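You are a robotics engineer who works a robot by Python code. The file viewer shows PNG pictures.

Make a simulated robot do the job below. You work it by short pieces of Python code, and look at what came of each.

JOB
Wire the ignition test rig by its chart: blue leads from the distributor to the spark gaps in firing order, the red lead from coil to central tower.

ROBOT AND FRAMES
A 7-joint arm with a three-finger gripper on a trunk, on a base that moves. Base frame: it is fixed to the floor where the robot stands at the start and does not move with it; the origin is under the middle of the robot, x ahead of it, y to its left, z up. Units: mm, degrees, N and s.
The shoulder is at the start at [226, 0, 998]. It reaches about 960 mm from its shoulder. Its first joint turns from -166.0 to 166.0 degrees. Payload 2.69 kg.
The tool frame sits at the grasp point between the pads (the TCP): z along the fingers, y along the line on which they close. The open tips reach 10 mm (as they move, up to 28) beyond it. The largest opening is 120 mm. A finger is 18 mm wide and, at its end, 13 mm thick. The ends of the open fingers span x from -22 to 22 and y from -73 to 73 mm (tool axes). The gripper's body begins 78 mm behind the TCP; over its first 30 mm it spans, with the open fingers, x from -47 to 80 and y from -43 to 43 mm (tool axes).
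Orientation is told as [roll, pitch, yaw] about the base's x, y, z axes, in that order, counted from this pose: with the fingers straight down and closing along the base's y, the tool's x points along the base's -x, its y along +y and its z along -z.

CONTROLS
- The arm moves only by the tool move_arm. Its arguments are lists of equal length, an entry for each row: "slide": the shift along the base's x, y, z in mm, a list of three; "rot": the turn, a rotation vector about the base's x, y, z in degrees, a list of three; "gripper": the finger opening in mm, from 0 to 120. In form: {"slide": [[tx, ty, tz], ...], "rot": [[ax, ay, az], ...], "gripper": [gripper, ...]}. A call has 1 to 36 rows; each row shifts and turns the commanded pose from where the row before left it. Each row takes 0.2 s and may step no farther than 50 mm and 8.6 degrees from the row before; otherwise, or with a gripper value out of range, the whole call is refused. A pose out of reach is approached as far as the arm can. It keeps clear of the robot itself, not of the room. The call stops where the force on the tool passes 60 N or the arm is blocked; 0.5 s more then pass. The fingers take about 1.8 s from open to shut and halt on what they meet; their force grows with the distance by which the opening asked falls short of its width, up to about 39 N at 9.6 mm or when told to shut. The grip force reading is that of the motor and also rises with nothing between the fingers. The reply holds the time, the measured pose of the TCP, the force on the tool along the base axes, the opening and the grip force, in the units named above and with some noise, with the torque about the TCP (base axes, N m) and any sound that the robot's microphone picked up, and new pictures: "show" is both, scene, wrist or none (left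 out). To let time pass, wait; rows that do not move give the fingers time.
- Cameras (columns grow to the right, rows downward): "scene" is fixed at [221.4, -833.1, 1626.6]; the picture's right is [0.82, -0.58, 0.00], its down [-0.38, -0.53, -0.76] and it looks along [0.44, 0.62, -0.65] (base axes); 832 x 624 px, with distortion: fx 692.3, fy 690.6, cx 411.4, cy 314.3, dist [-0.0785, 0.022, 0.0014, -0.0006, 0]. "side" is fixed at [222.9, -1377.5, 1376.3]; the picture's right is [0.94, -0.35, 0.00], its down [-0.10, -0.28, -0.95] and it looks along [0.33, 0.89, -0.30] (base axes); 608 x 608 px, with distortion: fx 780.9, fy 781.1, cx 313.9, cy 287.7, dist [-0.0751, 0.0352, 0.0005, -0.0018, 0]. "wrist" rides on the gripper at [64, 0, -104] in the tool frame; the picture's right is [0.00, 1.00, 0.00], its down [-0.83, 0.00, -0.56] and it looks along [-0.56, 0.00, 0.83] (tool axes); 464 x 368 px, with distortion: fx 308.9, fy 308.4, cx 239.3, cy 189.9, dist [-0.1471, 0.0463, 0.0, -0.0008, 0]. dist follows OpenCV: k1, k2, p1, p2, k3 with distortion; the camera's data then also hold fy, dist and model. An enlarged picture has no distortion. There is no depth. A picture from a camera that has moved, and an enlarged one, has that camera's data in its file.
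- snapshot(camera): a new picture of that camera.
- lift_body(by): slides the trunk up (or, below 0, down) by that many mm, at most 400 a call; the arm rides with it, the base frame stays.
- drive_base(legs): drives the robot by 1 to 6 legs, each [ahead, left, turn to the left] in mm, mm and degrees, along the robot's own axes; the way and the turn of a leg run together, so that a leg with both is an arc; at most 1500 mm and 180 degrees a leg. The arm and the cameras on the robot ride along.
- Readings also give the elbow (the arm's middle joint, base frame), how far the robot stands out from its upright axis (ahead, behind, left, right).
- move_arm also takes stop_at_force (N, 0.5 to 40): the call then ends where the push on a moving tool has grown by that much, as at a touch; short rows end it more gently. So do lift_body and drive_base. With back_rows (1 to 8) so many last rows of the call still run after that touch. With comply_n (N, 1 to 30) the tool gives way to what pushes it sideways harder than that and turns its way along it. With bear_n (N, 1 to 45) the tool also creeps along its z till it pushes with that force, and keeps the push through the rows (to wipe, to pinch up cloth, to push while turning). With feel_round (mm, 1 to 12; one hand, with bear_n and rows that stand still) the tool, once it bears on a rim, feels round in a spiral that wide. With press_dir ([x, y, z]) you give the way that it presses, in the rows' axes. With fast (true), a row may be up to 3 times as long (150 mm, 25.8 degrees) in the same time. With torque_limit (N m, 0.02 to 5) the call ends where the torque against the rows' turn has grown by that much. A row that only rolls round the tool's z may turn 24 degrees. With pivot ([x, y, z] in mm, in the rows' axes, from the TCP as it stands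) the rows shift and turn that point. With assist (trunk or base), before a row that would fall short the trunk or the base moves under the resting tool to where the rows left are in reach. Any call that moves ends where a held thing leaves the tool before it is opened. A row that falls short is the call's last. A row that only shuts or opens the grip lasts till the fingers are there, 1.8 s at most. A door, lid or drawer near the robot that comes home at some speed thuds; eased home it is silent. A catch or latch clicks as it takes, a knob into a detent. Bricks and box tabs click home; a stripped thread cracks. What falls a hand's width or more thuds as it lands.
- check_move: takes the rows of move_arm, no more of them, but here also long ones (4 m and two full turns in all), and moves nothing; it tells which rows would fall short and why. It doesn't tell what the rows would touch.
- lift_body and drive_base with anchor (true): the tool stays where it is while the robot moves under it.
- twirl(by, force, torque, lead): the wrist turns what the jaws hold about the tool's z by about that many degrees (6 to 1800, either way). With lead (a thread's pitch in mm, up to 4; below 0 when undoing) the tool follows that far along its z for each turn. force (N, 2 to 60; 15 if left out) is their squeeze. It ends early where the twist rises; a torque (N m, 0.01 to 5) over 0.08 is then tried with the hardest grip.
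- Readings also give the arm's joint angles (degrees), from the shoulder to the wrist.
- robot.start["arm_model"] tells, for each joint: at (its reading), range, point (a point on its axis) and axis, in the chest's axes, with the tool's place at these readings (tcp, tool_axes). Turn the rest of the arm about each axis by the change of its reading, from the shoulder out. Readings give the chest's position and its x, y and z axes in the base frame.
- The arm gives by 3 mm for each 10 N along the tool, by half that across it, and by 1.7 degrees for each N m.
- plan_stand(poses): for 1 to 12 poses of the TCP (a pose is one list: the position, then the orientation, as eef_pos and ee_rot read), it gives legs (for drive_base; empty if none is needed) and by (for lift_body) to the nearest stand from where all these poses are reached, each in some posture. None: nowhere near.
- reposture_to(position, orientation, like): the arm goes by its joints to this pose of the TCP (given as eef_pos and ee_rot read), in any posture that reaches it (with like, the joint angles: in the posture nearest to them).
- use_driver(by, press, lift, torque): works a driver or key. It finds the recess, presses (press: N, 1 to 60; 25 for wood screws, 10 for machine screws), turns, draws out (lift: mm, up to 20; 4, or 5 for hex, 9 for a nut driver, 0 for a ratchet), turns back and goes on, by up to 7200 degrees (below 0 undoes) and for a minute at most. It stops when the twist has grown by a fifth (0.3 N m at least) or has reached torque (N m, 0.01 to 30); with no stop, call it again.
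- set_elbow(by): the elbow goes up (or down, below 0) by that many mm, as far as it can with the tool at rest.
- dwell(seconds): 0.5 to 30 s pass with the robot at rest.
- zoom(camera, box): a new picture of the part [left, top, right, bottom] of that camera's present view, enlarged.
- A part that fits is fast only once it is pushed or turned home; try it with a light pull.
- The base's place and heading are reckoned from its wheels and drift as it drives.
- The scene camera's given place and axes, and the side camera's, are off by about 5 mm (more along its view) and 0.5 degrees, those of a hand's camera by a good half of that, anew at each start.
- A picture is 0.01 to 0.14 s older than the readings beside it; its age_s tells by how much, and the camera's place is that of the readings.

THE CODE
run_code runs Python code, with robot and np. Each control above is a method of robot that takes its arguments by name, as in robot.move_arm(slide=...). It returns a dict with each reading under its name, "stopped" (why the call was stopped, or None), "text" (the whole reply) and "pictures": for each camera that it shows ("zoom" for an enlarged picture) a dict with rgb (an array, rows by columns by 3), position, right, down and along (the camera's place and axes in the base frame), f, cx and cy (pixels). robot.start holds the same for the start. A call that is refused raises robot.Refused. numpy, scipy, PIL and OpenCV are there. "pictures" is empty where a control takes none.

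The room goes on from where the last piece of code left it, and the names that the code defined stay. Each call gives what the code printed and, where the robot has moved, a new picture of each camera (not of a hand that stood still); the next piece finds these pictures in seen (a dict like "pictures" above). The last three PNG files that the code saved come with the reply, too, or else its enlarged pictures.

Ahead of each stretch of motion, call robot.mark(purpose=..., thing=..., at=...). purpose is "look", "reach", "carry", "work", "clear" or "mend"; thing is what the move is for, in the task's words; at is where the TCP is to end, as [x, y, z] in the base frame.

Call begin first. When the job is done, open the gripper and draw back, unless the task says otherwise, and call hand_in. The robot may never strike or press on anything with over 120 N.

Request:
begin()

```text
The code runs in /workdir/runs/start0.
clock: 0.0
eef_pos: [387.5, 313.0, 1091.8]
ee_rot: [0.0, -0.1, 0.1]
force: [-0.1, 1.8, -0.3]
torque: [0.0, 0.02, 0.01]
opening: 120.0
gripper_force: 0.0
joint angles: [-0.8, 113.9, -52.9, 107.6, -52.8, 113.8, -55.4]
elbow: [546.1, 34.0, 1161.1]
trunk travel left (down, up): [-575.0, 38.0]
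robot x, y, heading: [2.2, -2.9, 0.1]
stands out: [622.0, 306.0, 394.0, 306.0]
chest position: [126.7, 0.2, 998.5]
chest axes: [[1.0, 0.0, 0.0], [0.0, 1.0, 0.0], [0.0, 0.0, 1.0]]
at 0 s; pictures: scene, wrist, side
```

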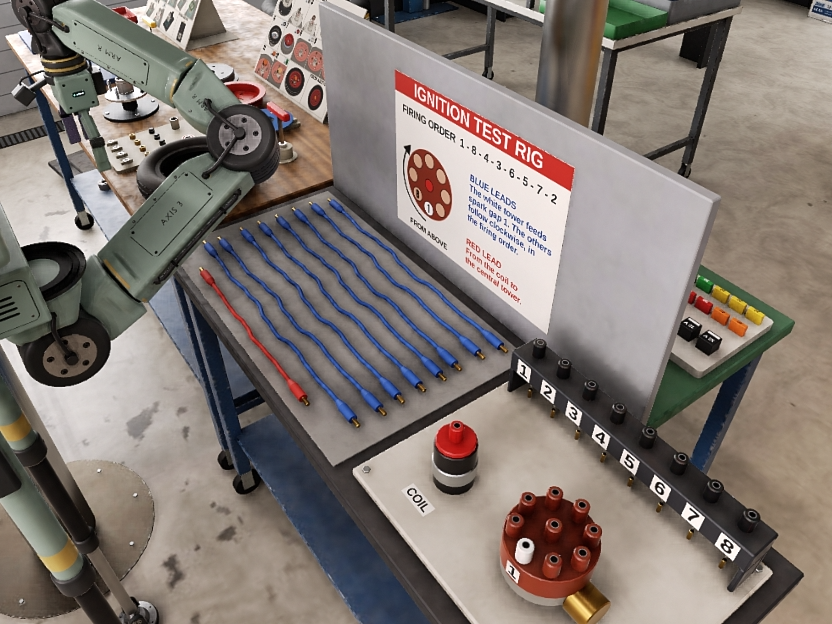

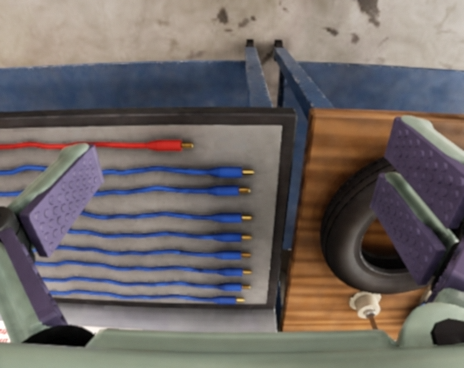

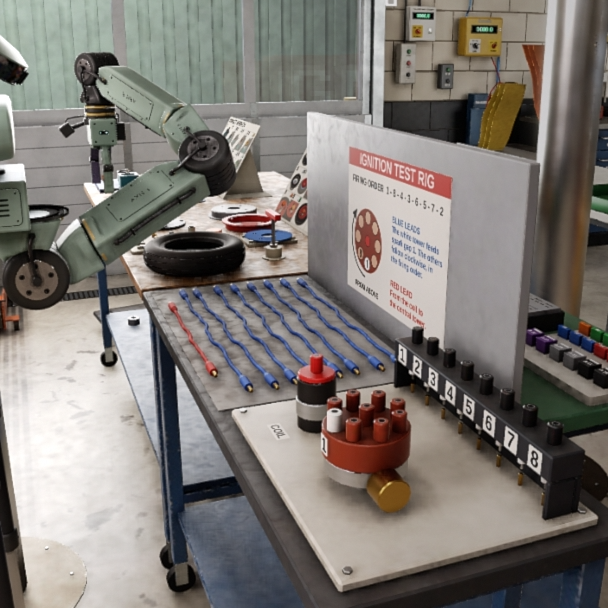

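```python
import json
print({k:(v if k!='pictures' else {c:{kk:vv for kk,vv in p.items() if kk!='rgb'} for c,p in v.items()}) for k,v in robot.start.items()})
from PIL import Image
def save(p,name):
    Image.fromarray(np.asarray(p['rgb']).astype(np.uint8)).save(name)
z1=robot.zoom(camera='scene',box=[380,60,590,340])
z2=robot.zoom(camera='scene',box=[480,470,630,624])
z3=robot.zoom(camera='side',box=[280,340,440,520])
print({k:v for k,v in z1['pictures']['zoom'].items() if k!='rgb'}, z1['pictures']['zoom']['rgb'].shape)
```

```text
{'stopped': None, 'text': 'clock: 0.0\neef_pos: [387.5, 313.0, 1091.8]\nee_rot: [0.0, -0.1, 0.1]\nforce: [-0.1, 1.8, -0.3]\ntorque: [0.0, 0.02, 0.01]\nopening: 120.0\ngripper_force: 0.0\njoint angles: [-0.8, 113.9, -52.9, 107.6, -52.8, 113.8, -55.4]\nelbow: [546.1, 34.0, 1161.1]\ntrunk travel left (down, up): [-575.0, 38.0]\nrobot x, y, heading: [2.2, -2.9, 0.1]\nstands out: [622.0, 306.0, 394.0, 306.0]\nchest position: [126.7, 0.2, 998.5]\nchest axes: [[1.0, 0.0, 0.0], [0.0, 1.0, 0.0], [0.0, 0.0, 1.0]]', 'clock': 0.0, 'eef_pos': [387.5, 313.0, 1091.8], 'ee_rot': [0.0, -0.1, 0.1], 'force': [-0.1, 1.8, -0.3], 'torque': [0.0, 0.02, 0.01], 'opening': 120.0, 'gripper_force': 0.0, 'joint angles': [-0.8, 113.9, -52.9, 107.6, -52.8, 113.8, -55.4], 'elbow': [546.1, 34.0, 1161.1], 'trunk travel left (down, up)': [-575.0, 38.0], 'robot x, y, heading': [2.2, -2.9, 0.1], 'stands out': [622.0, 306.0, 394.0, 306.0], 'chest position': [126.7, 0.2, 998.5], 'chest axes': [[1.0, 0.0, 0.0], [0.0, 1.0, 0.0], [0.0, 0.0, 1.0]], 'pictures': {'scene': {'position': array([ 221.4, -833.1, 1626.6]), 'right': array([ 0.8163, -0.5776,  0.    ]), 'down': array([-0.3764, -0.532 , -0.7584]), 'along': array([ 0.4381,  0.6191, -0.6517]), 'f': 692.3, 'cx': 411.4, 'cy': 314.3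, 'fy': 690.6, 'dist': array([-0.0785,  0.022 ,  0.0014, -0.0006,  0.    ]), 'model': 'radial', 'age_s': 0.081}, 'wrist': {'position': array([ 322.1,  313. , 1196.9]), 'right': array([-7.1e-03,  1.0e+00, -2.0e-04]), 'down': array([0.8308, 0.006 , 0.5565]), 'along': array([ 0.5565,  0.0038, -0.8309]), 'f': 308.9, 'cx': 239.3, 'cy': 189.9, 'fy': 308.4, 'dist': array([-0.1471,  0.0463,  0.    , -0.0008,  0.    ]), 'model': 'radial', 'age_s': 0.044}, 'side': {'position': array([  222.9, -1377.5,  1376.3]), 'right': array([ 0.9368, -0.35  ,  0.    ]), 'down': array([-0.1045, -0.2797, -0.9544]), 'along': array([ 0.334 ,  0.894 , -0.2985]), 'f': 780.9, 'cx': 313.9, 'cy': 287.7, 'fy': 781.1, 'dist': array([-0.0751,  0.0352,  0.0005, -0.0018,  0.    ]), 'model': 'radial', 'age_s': 0.054}}, 'arm_model': {'at': [-0.8, 113.88, -52.89, 107.61, -52.84, 113.78, -55.39], 'range': [[-164.0, 164.0], [-66.0, 124.0], [-147.0, 147.0], [2.0, 147.0], [-164.0, 164.0], [-115.0, 115.0], [-172.0, 172.0]], 'point': [[100.0, 0.0, 100.0], [100.0, 0.0, 0.0], [198.7, 1.4, 43.7], [420.1, 32.6, 165.2], [388.3, 128.2, 231.2], [261.0, 312.6, 329.9], [261.0, 312.6, 259.9]], 'axis': [[0.0, 0.0, -1.0], [0.014, -0.9999, 0.0], [0.9143, 0.0128, 0.4049], [-0.3144, -0.6078, 0.7292], [-0.52, 0.753, 0.4033], [-0.8229, -0.5682, 0.0], [-0.0001, 0.0002, -1.0]], 'slides': [False, False, False, False, False, False, False], 'tcp': [260.9, 312.6, 94.5], 'tool_axes': [[-1.0, -0.0004, 0.0001], [-0.0004, 1.0, 0.0002], [-0.0001, 0.0002, -1.0]]}}
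{'position': array([ 221.4, -833.1, 1626.6]), 'right': array([ 0.8163, -0.5776,  0.    ]), 'down': array([-0.3764, -0.532 , -0.7584]), 'along': array([ 0.4381,  0.6191, -0.6517]), 'f': 1521.7, 'cx': 251.0, 'cy': 570.3, 'age_s': 0.081} (627, 832, 3)
at 0 s; pictures: 002_zoom.png, 003_zoom.png, 004_zoom.png
```

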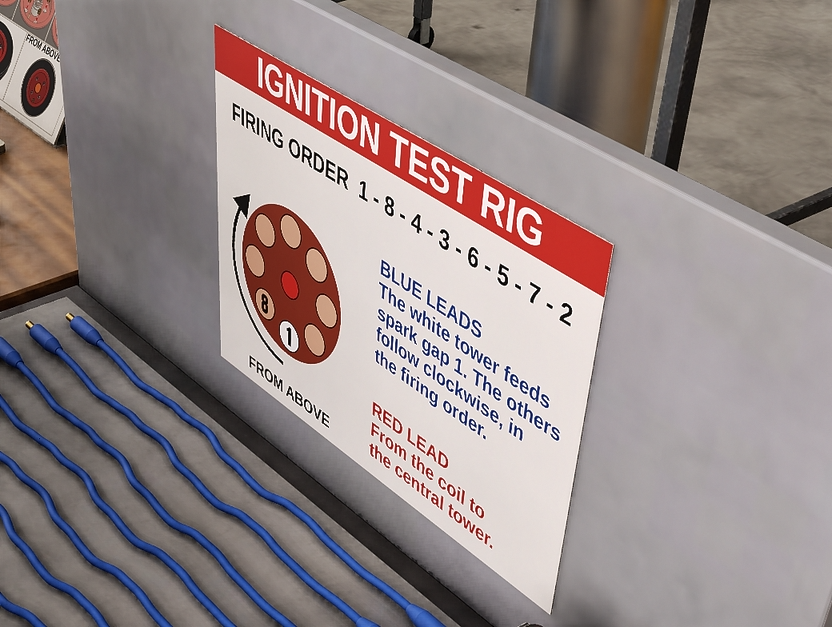

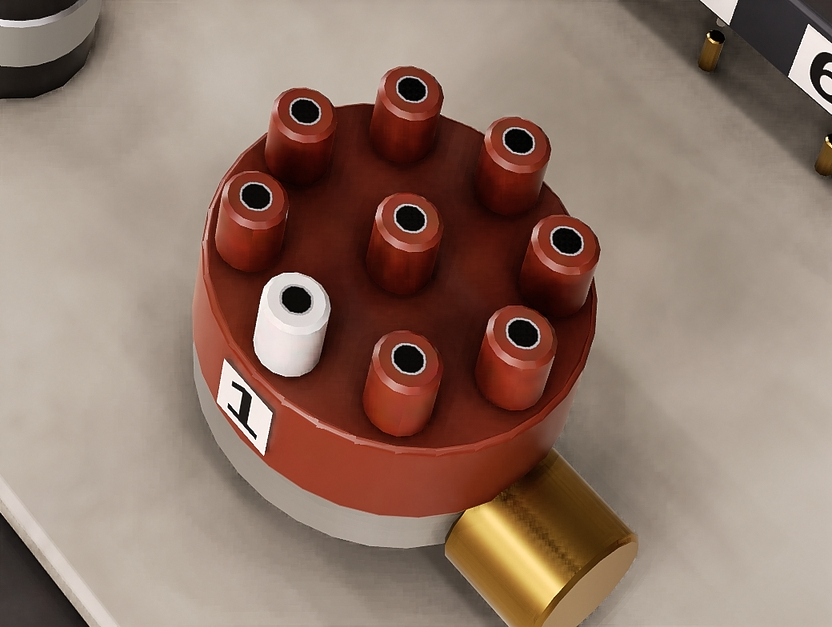

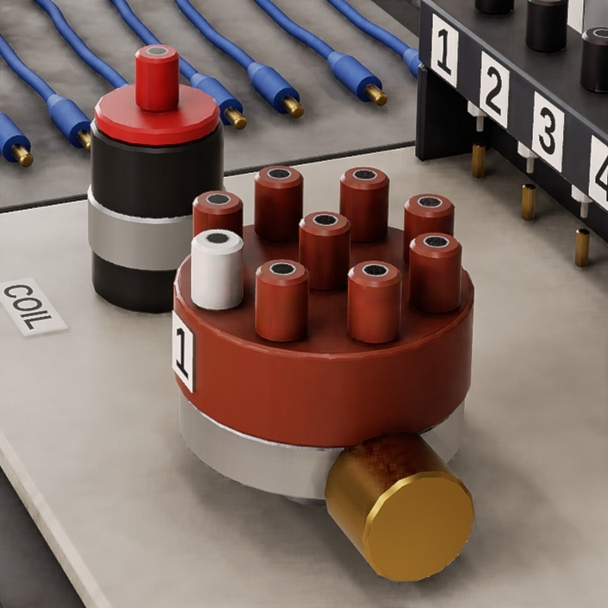

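```python
Z={}
def zm(name,cam,box):
    p=robot.zoom(camera=cam,box=box)['pictures']['zoom']; Z[name]=p; save(p,name+'.png'); 
    print(name,p['rgb'].shape,p['f'],p['cx'],p['cy'])
    return p
Z['sc_dist']=z2['pictures']['zoom'];Z['sd_dist']=z3['pictures']['zoom']
save(Z['sc_dist'],'sc_dist.png');save(Z['sd_dist'],'sd_dist.png')
zm('sc_gap1','scene',[500,325,680,460])
zm('sc_gap2','scene',[620,410,800,600])
zm('sd_gap','side',[390,310,590,510])
```

```text
sc_gap1 (627, 832, 3) 3130.9 -401.3 -45.5
sc_gap2 (627, 832, 3) 2177.0 -548.2 -303.9
sd_gap (608, 608, 3) 2321.7 -226.6 -64.6
at 0 s; pictures: sc_gap1.png, sc_gap2.png, sd_gap.png
```

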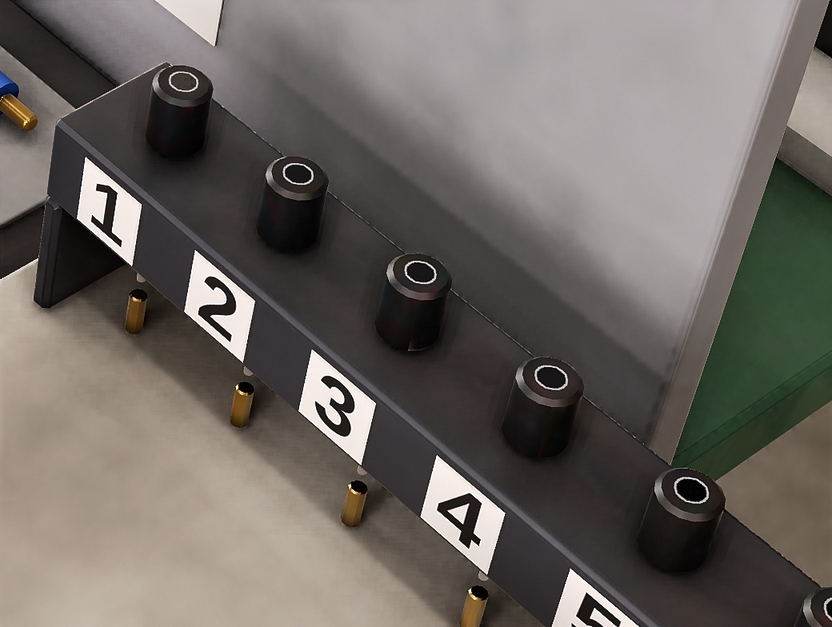

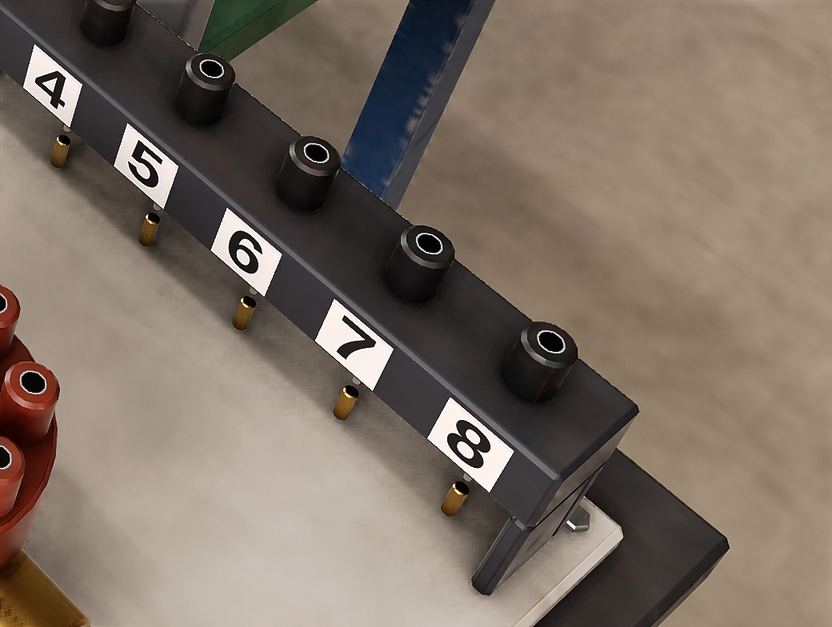

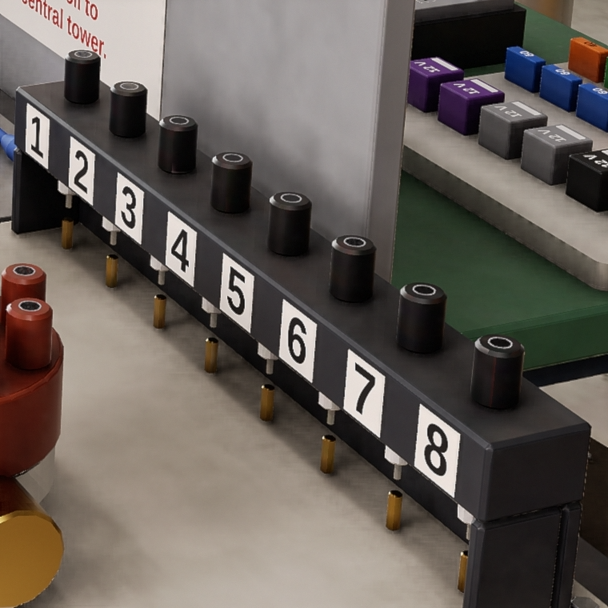

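```python
zm('sc_near1','scene',[280,330,420,435])
zm('sc_near2','scene',[390,315,530,420])
zm('sc_far','scene',[190,185,360,300])
```

```text
sc_near1 (627, 832, 3) 4096.9 781.1 -92.4
sc_near2 (627, 832, 3) 4099.4 126.8 -3.3
sc_far (627, 832, 3) 3342.6 1080.4 664.9
at 0 s; pictures: sc_near1.png, sc_near2.png, sc_far.png
```

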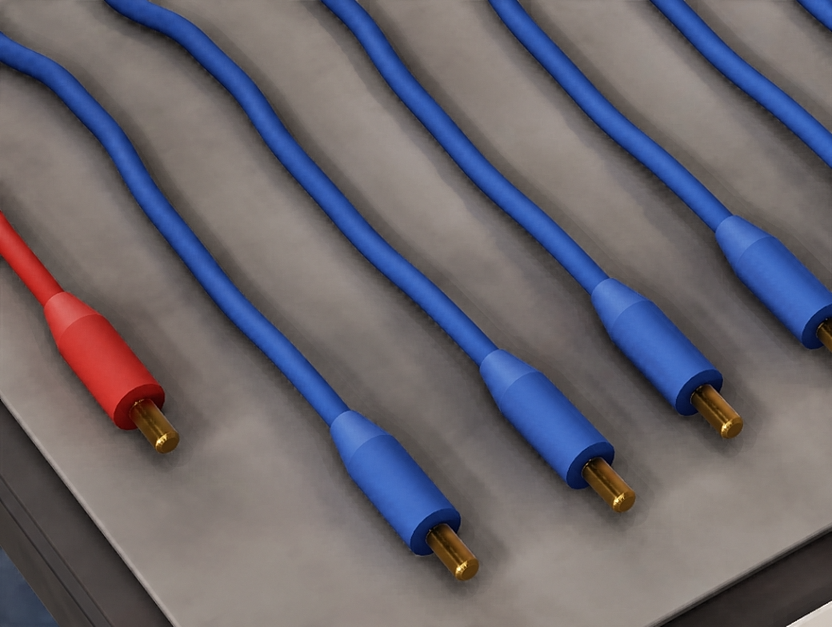

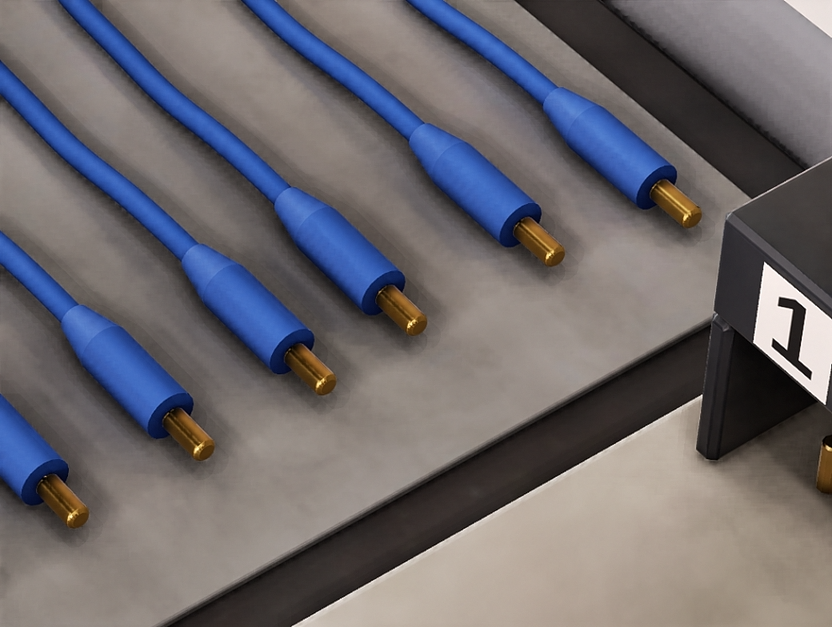

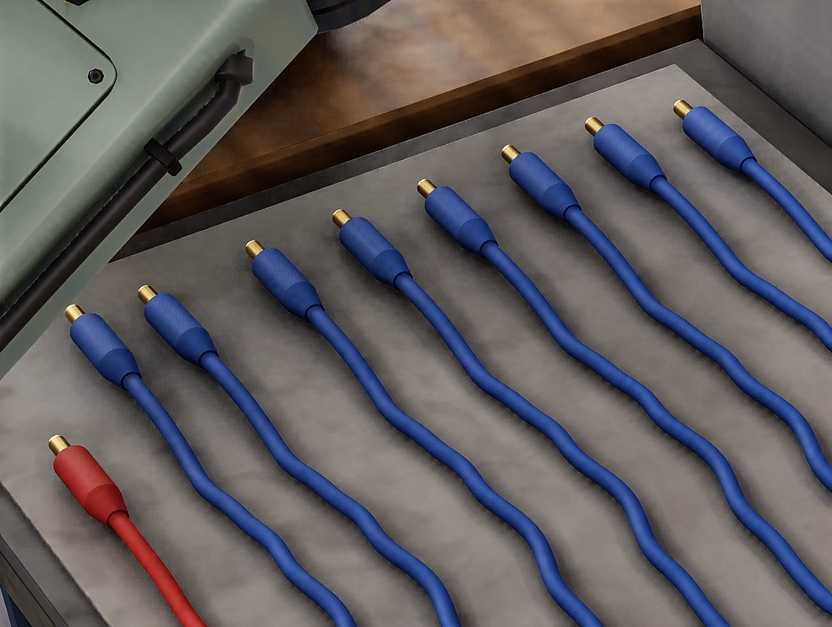

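```python
zm('sd_near1','side',[190,310,310,430])
zm('sd_near2','side',[285,300,405,420])
zm('sd_far','side',[160,230,320,390])
```

```text
sd_near1 (608, 608, 3) 3942.5 627.4 -112.7
sd_near2 (608, 608, 3) 3945.4 145.9 -62.3
sd_far (608, 608, 3) 2957.9 584.5 219.3
at 0 s; pictures: sd_near1.png, sd_near2.png, sd_far.png
```

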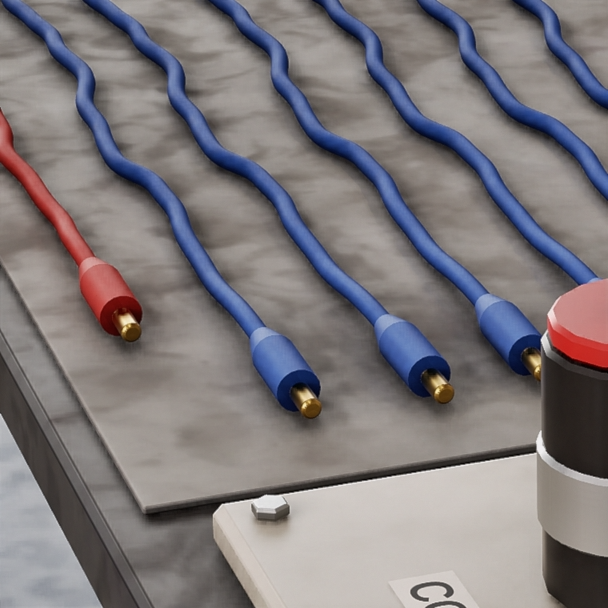

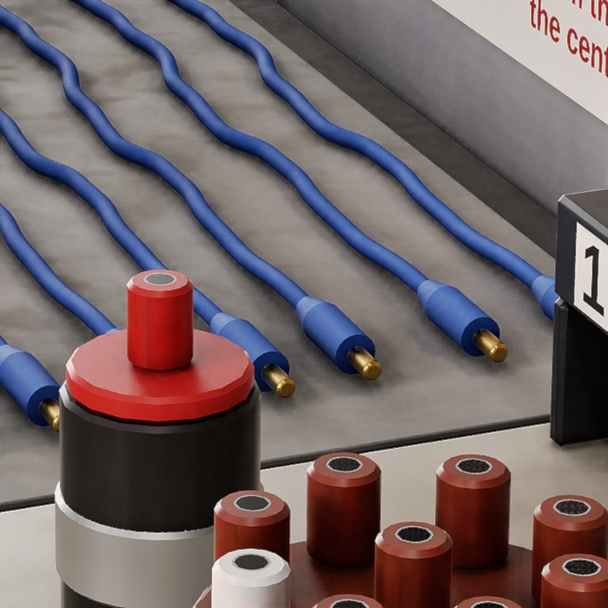

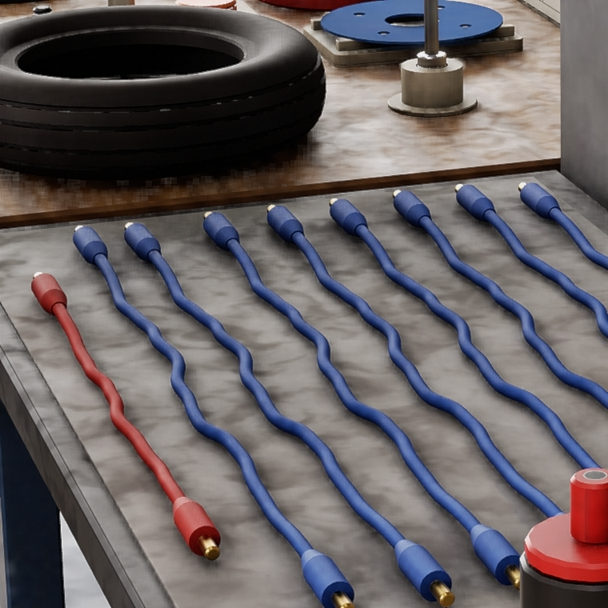

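```python
import cv2
np.set_printoptions(precision=1,suppress=True,linewidth=150)
def Rc(p):
    R=np.array([p['right'],p['down'],p['along']],float)
    u,s,vt=np.linalg.svd(R); return u@vt
def Kc(p): return np.array([[p['f'],0,p['cx']],[0,p.get('fy',p['f']),p['cy']],[0,0,1.]])
def ray(p,u,v):
    if 'dist' in p:
        x,y=cv2.undistortPointsIter(np.array([[[u,v]]],float),Kc(p),np.array(p['dist'],float),None,None,(3,50,1e-9))[0,0]
    else:
        x,y=(u-p['cx'])/p['f'],(v-p['cy'])/p['f']
    d=Rc(p).T@np.array([x,y,1.]); return np.array(p['position'],float),d/np.linalg.norm(d)
def proj(p,X):
    X=np.atleast_2d(np.array(X,float)); c=(X-np.array(p['position']))@Rc(p).T
    d=np.array(p['dist'],float) if 'dist' in p else np.zeros(5)
    return cv2.projectPoints(c,np.zeros(3),np.zeros(3),Kc(p),d)[0][:,0]
def tri(rays):
    A=np.zeros((3,3));b=np.zeros(3)
    for o,d in rays:
        M=np.eye(3)-np.outer(d,d);A+=M;b+=M@o
    X=np.linalg.solve(A,b)
    return X,[float(np.linalg.norm(np.cross(X-o,d))) for o,d in rays]
def onz(r,z):
    o,d=r; return o+d*(z-o[2])/d[2]
pairs={
'T1':(('sc_dist',296,299),('sd_dist',217,238)),
'T8':(('sc_dist',256,196),('sd_dist',217,198)),
'T4':(('sc_dist',305,110),('sd_dist',278,174)),
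'T3':(('sc_dist',411,89),('sd_dist',364,175)),
'T6':(('sc_dist',518,141),('sd_dist',429,202)),
'T5':(('sc_dist',566,240),('sd_dist',436,241)),
'T7':(('sc_dist',522,332),('sd_dist',375,269)),
'T2':(('sc_dist',408,358),('sd_dist',282,268)),
'TC':(('sc_dist',410,218),('sd_dist',325,219)),
'G1':(('sc_gap1',183,81),('sd_gap',83,55)),
'G2':(('sc_gap1',297,173),('sd_gap',129,86)),
'G3':(('sc_gap1',420,272),('sd_gap',178,120)),
'G4':(('sc_gap1',550,377),('sd_gap',231,158)),
'G5':(('sc_gap1',690,489),('sd_gap',290,198)),
'G6':(('sc_gap2',315,152),('sd_gap',353,241)),
'G7':(('sc_gap2',428,243),('sd_gap',423,290)),
'G8':(('sc_gap2',550,341),('sd_gap',499,343)),
'redtip':(('sc_near1',168,443),('sd_near1',131,332)),
'b1tip':(('sc_near1',467,570),('sd_near1',311,408)),
'b2tip':(('sc_near1',625,502),('sd_near1',444,394)),
'b5tip':(('sc_near2',326,384),('sd_near2',286,388)),
'b6tip':(('sc_near2',417,325),('sd_near2',372,370)),
'b7tip':(('sc_near2',554,256),('sd_near2',498,352)),
'redfar':(('sc_far',55,441),('sd_far',38,275)),
'b1far':(('sc_far',71,310),('sd_far',79,228)),
'b8far':(('sc_far',680,105),('sd_far',523,186)),
'matcorner':(('sc_far',677,65),('sd_far',540,178)),
}
P={}
for k,(a,b) in pairs.items():
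    X,e=tri([ray(Z[a[0]],*a[1:]),ray(Z[b[0]],*b[1:])]);P[k]=X;print(k,X,np.round(e,1))
zm('sc_coil','scene',[400,405,520,520])
```

```text
T1 [ 552.3 -576.4  948.8] [3.2 3.2]
T8 [ 564.7 -546.   949.3] [3.4 3.4]
T4 [ 595.7 -532.4  948.4] [3.6 3.6]
T3 [ 626.2 -545.2  948.6] [3.5 3.5]
T6 [ 638.7 -576.1  949. ] [3.5 3.5]
T5 [ 626.2 -606.6  949.1] [3.4 3.4]
T7 [ 595.6 -619.5  949.3] [3.3 3.3]
T2 [ 564.9 -607.   949.1] [3.2 3.2]
TC [ 595.5 -576.4  949.2] [3.3 3.3]
G1 [ 788.3 -346.4  947.7] [4.2 4.2]
G2 [ 787.8 -397.5  948.5] [4.1 4.1]
G3 [ 786.9 -448.9  949.3] [4.2 4.2]
G4 [ 786.7 -499.2  949. ] [4.4 4.4]
G5 [ 787.  -549.5  949.2] [4.2 4.2]
G6 [ 786.4 -600.2  949.9] [4.2 4.2]
G7 [ 786.6 -650.6  949.4] [4.2 4.2]
G8 [ 786.6 -701.1  949.5] [4.2 4.2]
redtip [ 500.5 -159.8  831.4] [3.2 3.2]
b1tip [ 540.8 -240.8  831.9] [3.3 3.3]
b2tip [ 585.2 -245.   831.7] [3.6 3.6]
b5tip [ 702.7 -239.5  831.9] [4. 4.]
b6tip [ 735.8 -236.6  832.4] [4.1 4.1]
b7tip [ 783.1 -237.6  832.5] [4.2 4.2]
redfar [500.3 268.5 830.5] [3. 3.]
b1far [540.8 350.9 830.4] [3.1 3.1]
b8far [828.7 345.9 829.6] [4.5 4.5]
matcorner [857.1 397.1 817. ] [2.9 2.9]
sc_coil (627, 832, 3) 3718.2 152.3 -488.9
at 0 s; pictures: sc_coil.png
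```

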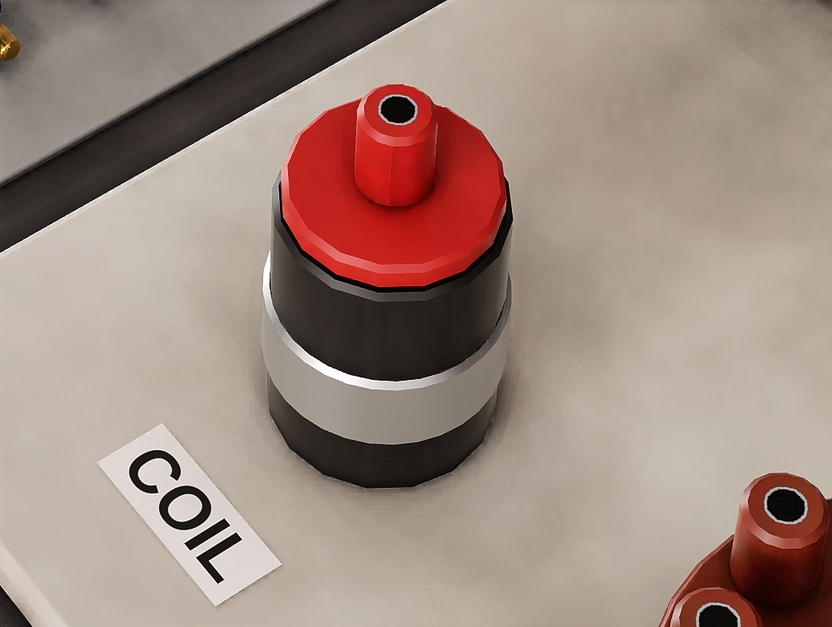

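```python
X,e=tri([ray(Z['sc_coil'],398,109),ray(Z['sd_dist'],157,50)]);P['CO']=X;print(X,e)
zm('g_side','side',[20,40,180,200])
zm('g_scene','scene',[0,10,220,180])
zm('g_wr','wrist',[0,0,464,368])
```

```text
[ 595.8 -399.2  948.5] [3.3239010658123362, 3.3239010658125134]
g_side (608, 608, 3) 2896.9 1105.8 933.7
g_scene (627, 832, 3) 2383.4 1484.9 1095.3
g_wr (374, 464, 3) 275.2 239.0 192.9
at 0 s; pictures: g_side.png, g_scene.png, g_wr.png
```

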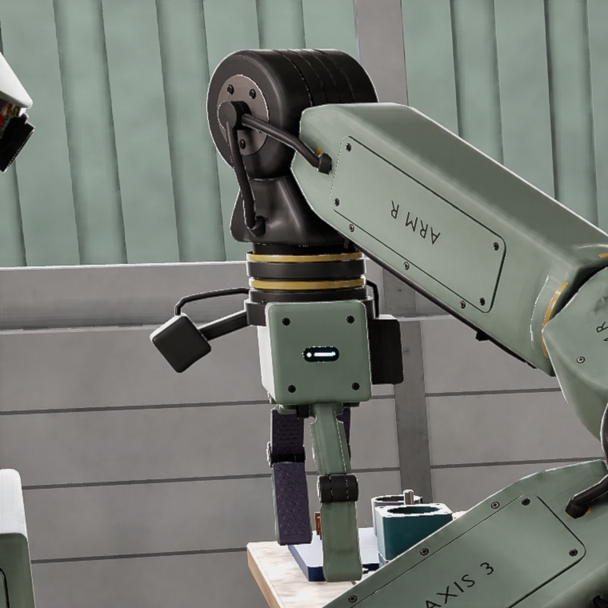

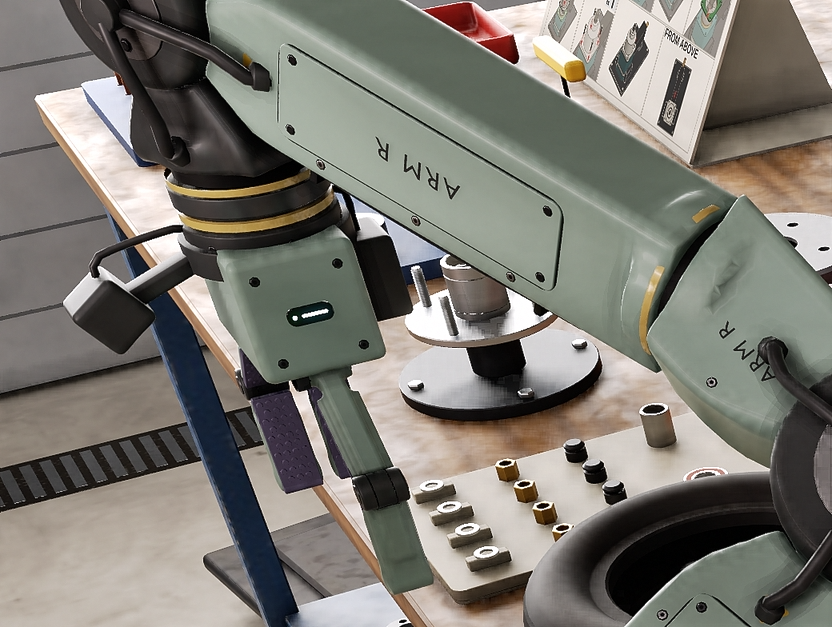

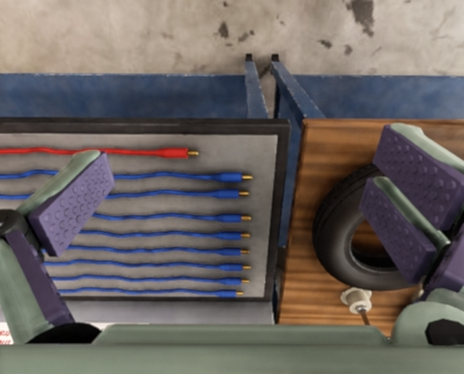

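```python
zm('w0_a','wrist',[150,130,280,230])
zm('w0_b','wrist',[180,220,300,320])
zm('sd_far2','side',[150,250,320,330])
```

```text
w0_a (374, 464, 3) 1086.9 319.5 222.6
w0_b (374, 464, 3) 1105.7 229.1 -108.0
sd_far2 (608, 608, 3) 2787.7 586.2 295.8
at 0 s; pictures: w0_a.png, w0_b.png, sd_far2.png
```

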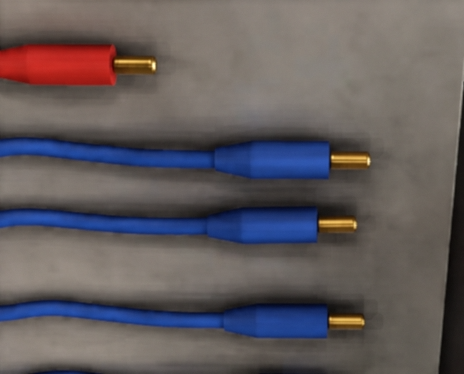

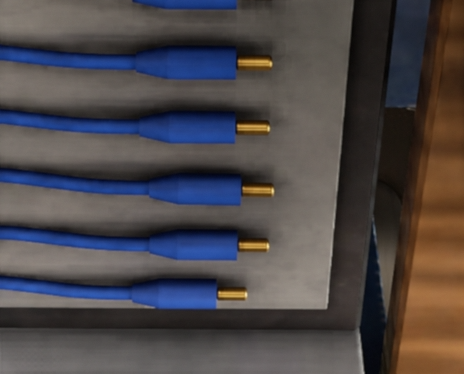

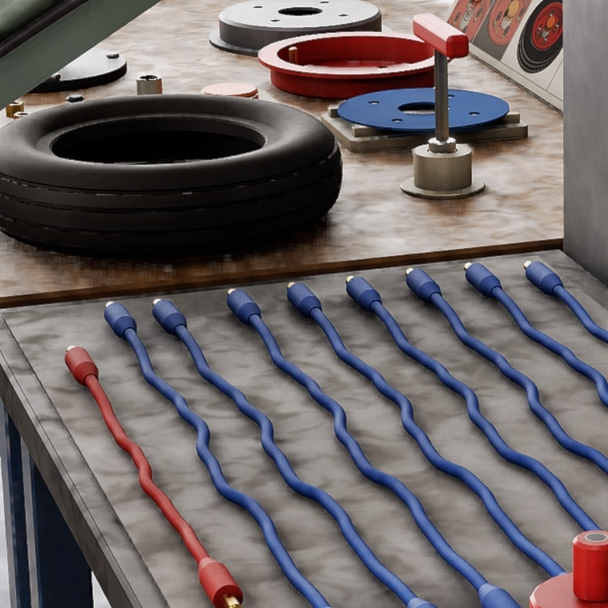

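```python
from scipy.spatial.transform import Rotation as Rot
from scipy.optimize import least_squares
for k in ['w0_a','w0_b','g_wr']: print(Z[k]['position'],np.array(Z[k]['right'])*1000,np.array(Z[k]['along'])*1000)
OBS=[]
for k,(a,b) in pairs.items():
    if k in('matcorner',): continue
    OBS.append((k,)+a); 
    if 'far' not in k: OBS.append((k,)+b)
OBS+=[('CO','sc_coil',398,109),('CO','sd_dist',157,50)]
far_sc={'b2far':(144,291),'b3far':(251,246),'b4far':(338,214),'b5far':(424,184),'b6far':(508,150),'b7far':(591,123)}
for k,v in far_sc.items(): OBS.append((k,'sc_far')+v)
for k,v in {'redfar':(157,66),'b1far':(371,160),'b2far':(357,225),'b3far':(365,322)}.items(): OBS.append((k,'w0_a')+v)
for k,v in {'b4far':(273,63),'b5far':(271,128),'b6far':(275,190),'b7far':(270,245),'b8far':(248,294)}.items(): OBS.append((k,'w0_b')+v)
for k,v in {'redfar':(38,277),'b1far':(79,230),'b8far':(523,188)}.items(): OBS.append((k,'sd_far')+v)
def camtype(p):
    pos=np.array(p['position'])
    if np.linalg.norm(pos-[221.4,-833.1,1626.6])<1: return 0
    if np.linalg.norm(pos-[222.9,-1377.5,1376.3])<1: return 1
    return 2
CAL=np.zeros((3,6))
def corr(p,cal=None):
    cal=CAL if cal is None else cal
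    c=cal[camtype(p)]; R=Rc(p); q=dict(p)
    R2=Rot.from_rotvec(np.radians(c[3:])).as_matrix().T@R
    q['position']=np.array(p['position'])+R.T@c[:3]; q['right'],q['down'],q['along']=R2
    return q
def fproj(p,X):
    c=(np.atleast_2d(X)-p['position'])@np.array([p['right'],p['down'],p['along']]).T
    x=c[:,0]/c[:,2];y=c[:,1]/c[:,2]
    if 'dist' in p:
        k1,k2,p1,p2,k3=p['dist'];r2=x*x+y*y;s=1+k1*r2+k2*r2*r2+k3*r2**3
        x,y=x*s+2*p1*x*y+p2*(r2+2*x*x),y*s+p1*(r2+2*y*y)+2*p2*x*y
    return np.stack([p['f']*x+p['cx'],p.get('fy',p['f'])*y+p['cy']],1)
def BA0():
    names=sorted({o[0] for o in OBS})
    X0=np.array([tri([ray(Z[o[1]],o[2],o[3]) for o in OBS if o[0]==n])[0] for n in names])
    def res(v):
        cal=v[:18].reshape(3,6);X=v[18:].reshape(-1,3);r=[]
        cs={k:corr(Z[k],cal) for k in {o[1] for o in OBS}}
        for n,k,u,w in OBS: r+=list((fproj(cs[k],X[names.index(n)])[0]-[u,w])/1.2)
        r+=list((cal/np.array([[3,3,5,.3,.3,.3],[3,3,5,.3,.3,.3],[2,2,3,.2,.2,.2]])).ravel())
        zs=np.array([X[i,2] for i,n in enumerate(names) if n[0] in 'TGC']);r+=list((zs-zs.mean())/0.3)
        zs=np.array([X[i,2] for i,n in enumerate(names) if n[0] in 'br']);r+=list((zs-zs.mean())/0.4)
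        return np.array(r)
    s=least_squares(res,np.r_[np.zeros(18),X0.ravel()])
    return s,dict(zip(names,s.x[18:].reshape(-1,3)))
s,PB=BA0();CAL=s.x[:18].reshape(3,6)
print(np.round(CAL,2).tolist(),s.cost)
for k,v in PB.items(): print(k,v)
sc0=robot.start['pictures']['scene'];sd0=robot.start['pictures']['side']
def T2(a,b): return tri([ray(corr(a[0]),*a[1:]),ray(corr(b[0]),*b[1:])])
print('board top near',T2((sc0,711,194),(sd0,531,163)))
print('board top far',T2((sc0,322,3),(sd0,309,114)))
print('board foot far',T2((Z['sc_far'],701,37),(Z['sd_far'],560,171)))
print('mat corner',T2((sc0,334,464),(Z['sd_near1'],146,511)))
print('plate corner',T2((sc0,353,470),(Z['sd_near1'],216,512)))
z=PB['b1far'][2]
for uv in [(371,160),(330,160),(250,160),(215,160),(300,142),(300,179),(350,152),(350,168),(170,151),(170,167)]: print(uv,onz(ray(corr(Z['w0_a']),*uv),z))
```

```text
[ 322.1  313.  1196.9] [  -7.1 1000.    -0.2] [ 556.5    3.8 -830.9]
[ 322.1  313.  1196.9] [  -7.1 1000.    -0.2] [ 556.5    3.8 -830.9]
[ 322.1  313.  1196.9] [  -7.1 1000.    -0.2] [ 556.5    3.8 -830.9]
[[-1.01, 0.47, 4.45, -0.35, -0.04, 0.15], [0.87, 0.28, -2.69, 0.0, 0.08, -0.05], [-0.03, 0.28, -1.23, -0.05, 0.02, -0.01]] 5.459588819928238
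CO [ 594.  -402.6  947.8]
G1 [ 784.8 -351.6  947.7]
G2 [ 784.8 -401.6  947.7]
G3 [ 784.7 -452.   947.8]
G4 [ 784.6 -502.1  947.7]
G5 [ 784.9 -552.   947.7]
G6 [ 784.9 -602.1  947.8]
G7 [ 785.  -652.5  947.7]
G8 [ 785.1 -702.7  947.6]
T1 [ 551.1 -578.   947.7]
T2 [ 563.8 -608.4  947.7]
T3 [ 624.5 -547.4  947.7]
T4 [ 594.2 -534.8  947.6]
T5 [ 624.8 -608.3  947.7]
T6 [ 637.2 -578.   947.7]
T7 [ 594.4 -620.8  947.7]
T8 [ 563.5 -547.7  947.8]
TC [ 594.2 -578.   947.7]
b1far [537.5 334.6 832.7]
b1tip [ 538.5 -246.6  832.7]
b2far [567.7 330.  832.7]
b2tip [ 582.6 -251.   832.6]
b3far [617.9 334.8 832.7]
b4far [658.1 335.1 832.8]
b5far [698.8 335.2 832.7]
b5tip [ 699.2 -245.9  832.7]
b6far [741.3 338.4 832.7]
b6tip [ 732.4 -242.8  832.7]
b7far [781.9 337.  832.6]
b7tip [ 779.4 -243.8  832.8]
b8far [821.4 326.7 832.7]
redfar [497.6 254.2 832.6]
redtip [ 498.3 -166.8  832.7]
board top near (array([ 881.3, -481. , 1222.7]), [0.6594637019219491, 0.6594637019218856])
board top far (array([ 875.6,  389.9, 1219.9]), [1.6036019868539895, 1.6036019868540146])
board foot far (array([869.7, 391.4, 820.4]), [0.4536845183726479, 0.45368451837230805])
mat corner (array([ 476.5, -277.6,  821.3]), [0.9008679301813552, 0.9008679301812074])
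plate corner (array([ 490. , -309.8,  833.2]), [0.045706896587138335, 0.04570689658728875])
(371, 160) [537.3 334.6 832.7]
(330, 160) [537.4 318.6 832.7]
(250, 160) [537.6 287.5 832.7]
(215, 160) [537.7 273.8 832.7]
(300, 142) [529.4 307.  832.7]
(300, 179) [546.2 306.9 832.7]
(350, 152) [533.7 326.4 832.7]
(350, 168) [541.  326.5 832.7]
(170, 151) [533.8 256.5 832.7]
(170, 167) [541.1 256.1 832.7]
at 0 s; pictures: none, as the robot has not moved
```

```python
AM=robot.start['arm_model']
q0=np.array(AM['at']);JP=np.array(AM['point']);JA=np.array(AM['axis']);JA/=np.linalg.norm(JA,axis=1)[:,None];JR=np.array(AM['range'])
Rt0=np.array(AM['tool_axes']).T;pt0=np.array(AM['tcp'])
def fk(q,chest):
    R=np.eye(3);t=np.zeros(3);pts=[];axs=[]
    for i in range(7):
        pts.append(R@JP[i]+t+chest);axs.append(R@JA[i])
        Ri=Rot.from_rotvec(JA[i]*np.radians(q[i]-q0[i])).as_matrix()
        t=t+R@(JP[i]-Ri@JP[i]);R=R@Ri
    return R@pt0+t+chest,R@Rt0,np.array(pts),np.array(axs)
RD=np.diag([-1.,1,-1])
def R_of(rpy): return Rot.from_euler('xyz',rpy,degrees=True).as_matrix()@RD
def rpy_of(R): return Rot.from_matrix(R@RD.T).as_euler('xyz',degrees=True)
def rv(v): return Rot.from_rotvec(np.radians(v)).as_matrix()
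def unit(v): v=np.array(v,float);return v/np.linalg.norm(v)
TH=15.
def R_pick(pin_az,phi=6,th=None):
    th=TH if th is None else th
    a=-np.array([np.cos(np.radians(pin_az)),np.sin(np.radians(pin_az)),0]) # toward cable
    t=np.radians(th);dn=np.array([0,0,-1.])
    x=a*np.cos(t)+dn*np.sin(t);z=-a*np.sin(t)+dn*np.cos(t);y=np.cross(z,x)
    R=np.array([x,y,z]).T
    R1=rv(a*phi)@R
    if R1[2,1]*phi<0: R1=rv(-a*phi)@R
    return R1
def R_ins(az,th=None):
    th=TH if th is None else th
    h=np.array([np.cos(np.radians(az)),np.sin(np.radians(az)),0]);t=np.radians(th);up=np.array([0,0,1.])
    z=h*np.cos(t)-up*np.sin(t);x=h*np.sin(t)+up*np.cos(t)
    return np.array([x,np.cross(z,x),z]).T
def ik(p,R,q,chest,n=60,ez=None):
    q=np.array(q,float)
    for _ in range(n):
        pp,RR,pts,axs=fk(q,chest)
        e=np.r_[(p-pp)/300,Rot.from_matrix(R@RR.T).as_rotvec()]
        J=np.vstack([np.cross(axs,pp-pts).T/300,axs.T])
        if ez is not None:
            r=np.zeros(7);r[:3]=np.cross(axs[:3],pts[3]-pts[:3])[:,2]/300
            J=np.vstack([J,r]);e=np.r_[e,(ez-pts[3,2])/300]
        dq=J.T@np.linalg.solve(J@J.T+1e-4*np.eye(len(e)),e)
        q+=np.degrees(dq*min(1,0.3/(np.abs(dq).max()+1e-9)))
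        if np.abs(e).max()<1e-4:break
    return q,np.abs(e).max()
def path_q(poses,q,chest,ez=None):
    out=[]
    p0,R0,_,_=fk(q,chest)
    for p,R in poses:
        w=Rot.from_matrix(R@R0.T).as_rotvec()
        for t in np.linspace(0,1,9)[1:]:
            q,e=ik(p0+(p-p0)*t,Rot.from_rotvec(w*t).as_matrix()@R0,q,chest,n=15,ez=ez)
        out.append((q.copy(),e,fk(q,chest)[2][3]));p0,R0=p,R
    return out
def ins_pose(k,az): R=R_ins(az);return (PB[k]+[0,0,22]-R[:,2]*22,R)
def pk(x,y,az): R=R_pick(az);return (np.array([x,y,833.])-R[:,2]*22,R)
seq=[('n8',pk(822,-205,-90)),('G1',ins_pose('G1',0)),('n5',pk(699,-205,-90)),('G4',ins_pose('G4',0)),('n1',pk(538,-205,-90)),('G8',ins_pose('G8',0)),('nr',pk(498,-130,-90)),('CO',ins_pose('CO',30)),
('f',pk(640,-200,90)),('T6',ins_pose('T6',0)),('f',pk(740,0,90)),('T7',ins_pose('T7',0)),('fr',pk(500,-100,90)),('TC',ins_pose('TC',0)),('f',pk(800,100,90)),('T1',ins_pose('T1',0))]
for bx,by in [(0,-200),(0,-120)]:
  for ez in [1100]:
    ch=np.array([126.7+bx,by,998.5]);print(bx,by,ez)
    for (n,_),(q,e,el) in zip(seq,path_q([s_[1] for s_ in seq],q0,ch,ez)): print(n,q.round(0),round(e,3),el.round(0))
```

```text
0 -200 1100
n8 [ 37. 107. -97.  85. -87.  92. -42.] 0.0 [ 525. -377. 1100.]
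G1 [  94.  106.  -90.  134. -158.   38.   89.] 0.0 [ 238. -547. 1100.]
n5 [ 50. 106. -88. 113. -87.  96. -27.] 0.0 [ 476. -441. 1100.]
G4 [ 103.  107.  -94.  117. -149.   13.   75.] 0.0 [ 182. -544. 1100.]
n1 [ 62. 105. -78. 142. -80.  99.  -9.] 0.0 [ 421. -488. 1100.]
G8 [  97.  108. -106.   81.   10.   20.  -85.] 0.0 [ 216. -547. 1100.]
nr [ 46. 105. -78. 144. -75. 101.   9.] 0.0 [ 492. -424. 1100.]
CO [131. 106. -91. 131.   2.  31. -87.] 0.0 [  25. -483. 1100.]
f [ 67. 106. -88. 114. -60.  79. 135.] 0.0 [ 394. -504. 1100.]
T6 [128. 107. -93. 122. -13.   9. -67.] 0.0 [  42. -494. 1100.]
f [ 31. 107. -95.  89. -60.  76. 145.] 0.0 [ 540. -349. 1100.]
T7 [132. 107. -95. 116.  -0.  18. -81.] 0.0 [  19. -478. 1100.]
fr [ 67. 105. -79. 140. -62.  72. 163.] 0.0 [ 396. -503. 1100.]
TC [135. 107. -93. 124.  -6.  13. -75.] 0.0 [   7. -469. 1100.]
f [  10.  108. -105.   64.  -53.   77.  139.] 0.0 [ 573. -224. 1100.]
T1 [142. 107. -92. 126.  -2.  17. -80.] 0.0 [ -25. -439. 1100.]
0 -120 1100
n8 [ 45. 107. -96.  86. -88.  90. -49.] 0.0 [ 496. -339. 1100.]
G1 [ 100.  107.  -92.  126. -156.   24.   84.] 0.0 [ 199. -466. 1100.]
n5 [ 61. 106. -88. 113. -88.  94. -37.] 0.0 [ 427. -403. 1100.]
G4 [103. 107. -98. 105. -65.   3. -10.] 0.0 [ 182. -464. 1100.]
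n1 [ 78. 105. -78. 143. -83.  96. -24.] 0.0 [ 331. -451. 1100.]
G8 [  88.  109. -119.   59.   25.   36.  -92.] 0.0 [ 272. -464. 1100.]
nr [ 65. 105. -75. 148. -77.  99.  -5.] 0.0 [ 404. -418. 1100.]
CO [128. 107. -95. 117.   3.  42. -91.] 0.0 [  41. -413. 1100.]
f [ 75. 106. -89. 110. -59.  82. 124.] 0.0 [ 351. -444. 1100.]
T6 [123. 107. -97. 107.   2.  19. -82.] 0.0 [  66. -428. 1100.]
f [ 41. 107. -94.  93. -59.  78. 139.] 0.0 [ 510. -321. 1100.]
T7 [126. 107. -99. 100.   6.  28. -87.] 0.0 [  52. -420. 1100.]
fr [ 82. 105. -79. 140. -59.  76. 147.] 0.0 [ 311. -457. 1100.]
TC [130. 107. -97. 109.   3.  23. -84.] 0.0 [  33. -408. 1100.]
f [  21.  107. -102.   72.  -55.   78.  137.] 0.0 [ 561. -212. 1100.]
T1 [136. 107. -96. 111.   3.  27. -86.] 0.0 [   3. -385. 1100.]
at 0 s; pictures: none, as the robot has not moved
```

```python
from scipy.interpolate import CubicSpline,PchipInterpolator
ST={}
def upd(r):
    ST['p']=np.array(r['eef_pos'],float);ST['R']=R_of(r['ee_rot']);ST['g']=r['opening'];ST['q']=np.array(r['joint angles']);ST['r']=r
    return r
def show(r):
    print('t',r['clock'],'stop',r['stopped'],'p',r['eef_pos'],'rpy',r['ee_rot'],'F',r['force'],'T',r['torque'],'open',r['opening'],r['gripper_force'],'q',np.round(r['joint angles']).tolist(),'elb',r['elbow'])
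    ex=[l for l in r['text'].split('\n') if not any(l.startswith(s) for s in ['clock','eef_pos','ee_rot','force:','torque','opening','gripper_force','joint angles','elbow','trunk travel','robot x','stands out','chest'])]
    if ex: print('  ',ex)
def bez(C,t):
    from math import comb
    C=np.array(C,float);n=len(C)-1
    return sum(comb(n,i)*((1-t)**(n-i)*t**i)[:,None]*C[i] for i in range(n+1))
def sstep(t,a,b):
    u=np.clip((t-a)/(b-a),0,1);return u*u*(3-2*u)
def resample(Pp,Rs,G,v=40,w=7.5,ease=(True,True)):
    d=np.linalg.norm(np.diff(Pp,axis=0),axis=1);a=np.degrees((Rs[1:]*Rs[:-1].inv()).magnitude())
    c=np.r_[0,np.cumsum(np.maximum(np.maximum(d/v,a/w),1e-6))];L=c[-1]
    e0=[.35,.7] if ease[0] else [];e1=[.7,.4,.15] if ease[1] else []
    n=max(0,int(np.ceil(L-sum(e0)-sum(e1))))
    st=np.array(e0+[1]*n+e1) if (e0 or e1 or n) else np.array([1.]);u=np.r_[0,np.cumsum(st)]/st.sum()*L
    idx=np.interp(u,c,np.arange(len(c)))
    from scipy.spatial.transform import Slerp
    Pn=np.stack([np.interp(idx,np.arange(len(c)),Pp[:,i]) for i in range(3)],1);Rn=Slerp(np.arange(len(c)),Rs)(np.clip(idx,0,len(c)-1));Gn=np.interp(idx,np.arange(len(c)),G)
    return dict(slide=np.diff(Pn,axis=0).tolist(),rot=np.degrees((Rn[1:]*Rn[:-1].inv()).as_rotvec()).tolist(),gripper=Gn[1:].tolist()),Pn,Rn
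def plan(ctrl,R1,g,rwin=(0,1),gwin=(0,1),g0=None,off=np.zeros(3),v=40,w=7.5,ease=(True,True),Rmid=None):
    "Bezier of the tool point `off` from where it is through ctrl; rotation to R1 within rwin"
    t=np.linspace(0,1,301);R0=ST['R'];p0=ST['p']+R0@off
    Q=bez([p0]+list(ctrl),t);u=sstep(t,*rwin) if rwin!=(0,1) else t
    if Rmid is None:
        Rs=Rot.from_rotvec(u[:,None]*Rot.from_matrix(R1@R0.T).as_rotvec())*Rot.from_matrix(R0)
    else:
        from scipy.spatial.transform import RotationSpline
        Rs=RotationSpline([0,.5,1],Rot.from_matrix([R0,Rmid,R1]))(u)
    Pp=Q-Rs.apply(off);g0=g if g0 is None else g0
    return resample(Pp,Rs,g0+(g-g0)*sstep(t,*gwin),v,w,ease)
def cat(*rs): return {k:sum([r[k] for r in rs],[]) for k in('slide','rot','gripper')}
def still(n,g): return dict(slide=[[0,0,0]]*n,rot=[[0,0,0]]*n,gripper=[g]*n)
def go(rows,**kw):
    r=upd(robot.move_arm(**rows,**kw));show(r);return r
robot.mark(purpose='reach',thing='blue lead for spark gap 1',at=[357,143,1092])
r=upd(robot.drive_base(legs=[[-30,-170,0]]));show(r);print(r['text'])
```

```text
t 2.0 stop None p [357.2, 143.0, 1091.9] rpy [0.0, -0.1, 0.0] F [0.2, -0.6, -0.1] T [-0.05, 0.02, 0.03] open 120.0 0.0 q [-1.0, 114.0, -53.0, 108.0, -53.0, 114.0, -55.0] elb [515.0, -137.6, 1163.5]
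clock: 2.0
eef_pos: [357.2, 143.0, 1091.9]
ee_rot: [0.0, -0.1, 0.0]
force: [0.2, -0.6, -0.1]
torque: [-0.05, 0.02, 0.03]
opening: 120.0
gripper_force: 0.0
joint angles: [-0.8, 113.9, -52.9, 107.6, -52.9, 113.8, -55.4]
elbow: [515.0, -137.6, 1163.5]
trunk travel left (down, up): [-575.0, 38.0]
robot x, y, heading: [-31.2, -170.9, -0.1]
stands out: [622.0, 306.0, 394.0, 306.0]
chest position: [95.2, -168.3, 998.2]
chest axes: [[1.0, -0.0019, -0.0001], [0.0019, 1.0, -0.0003], [0.0001, 0.0003, 1.0]]
at 2 s; pictures: scene, wrist, side
```

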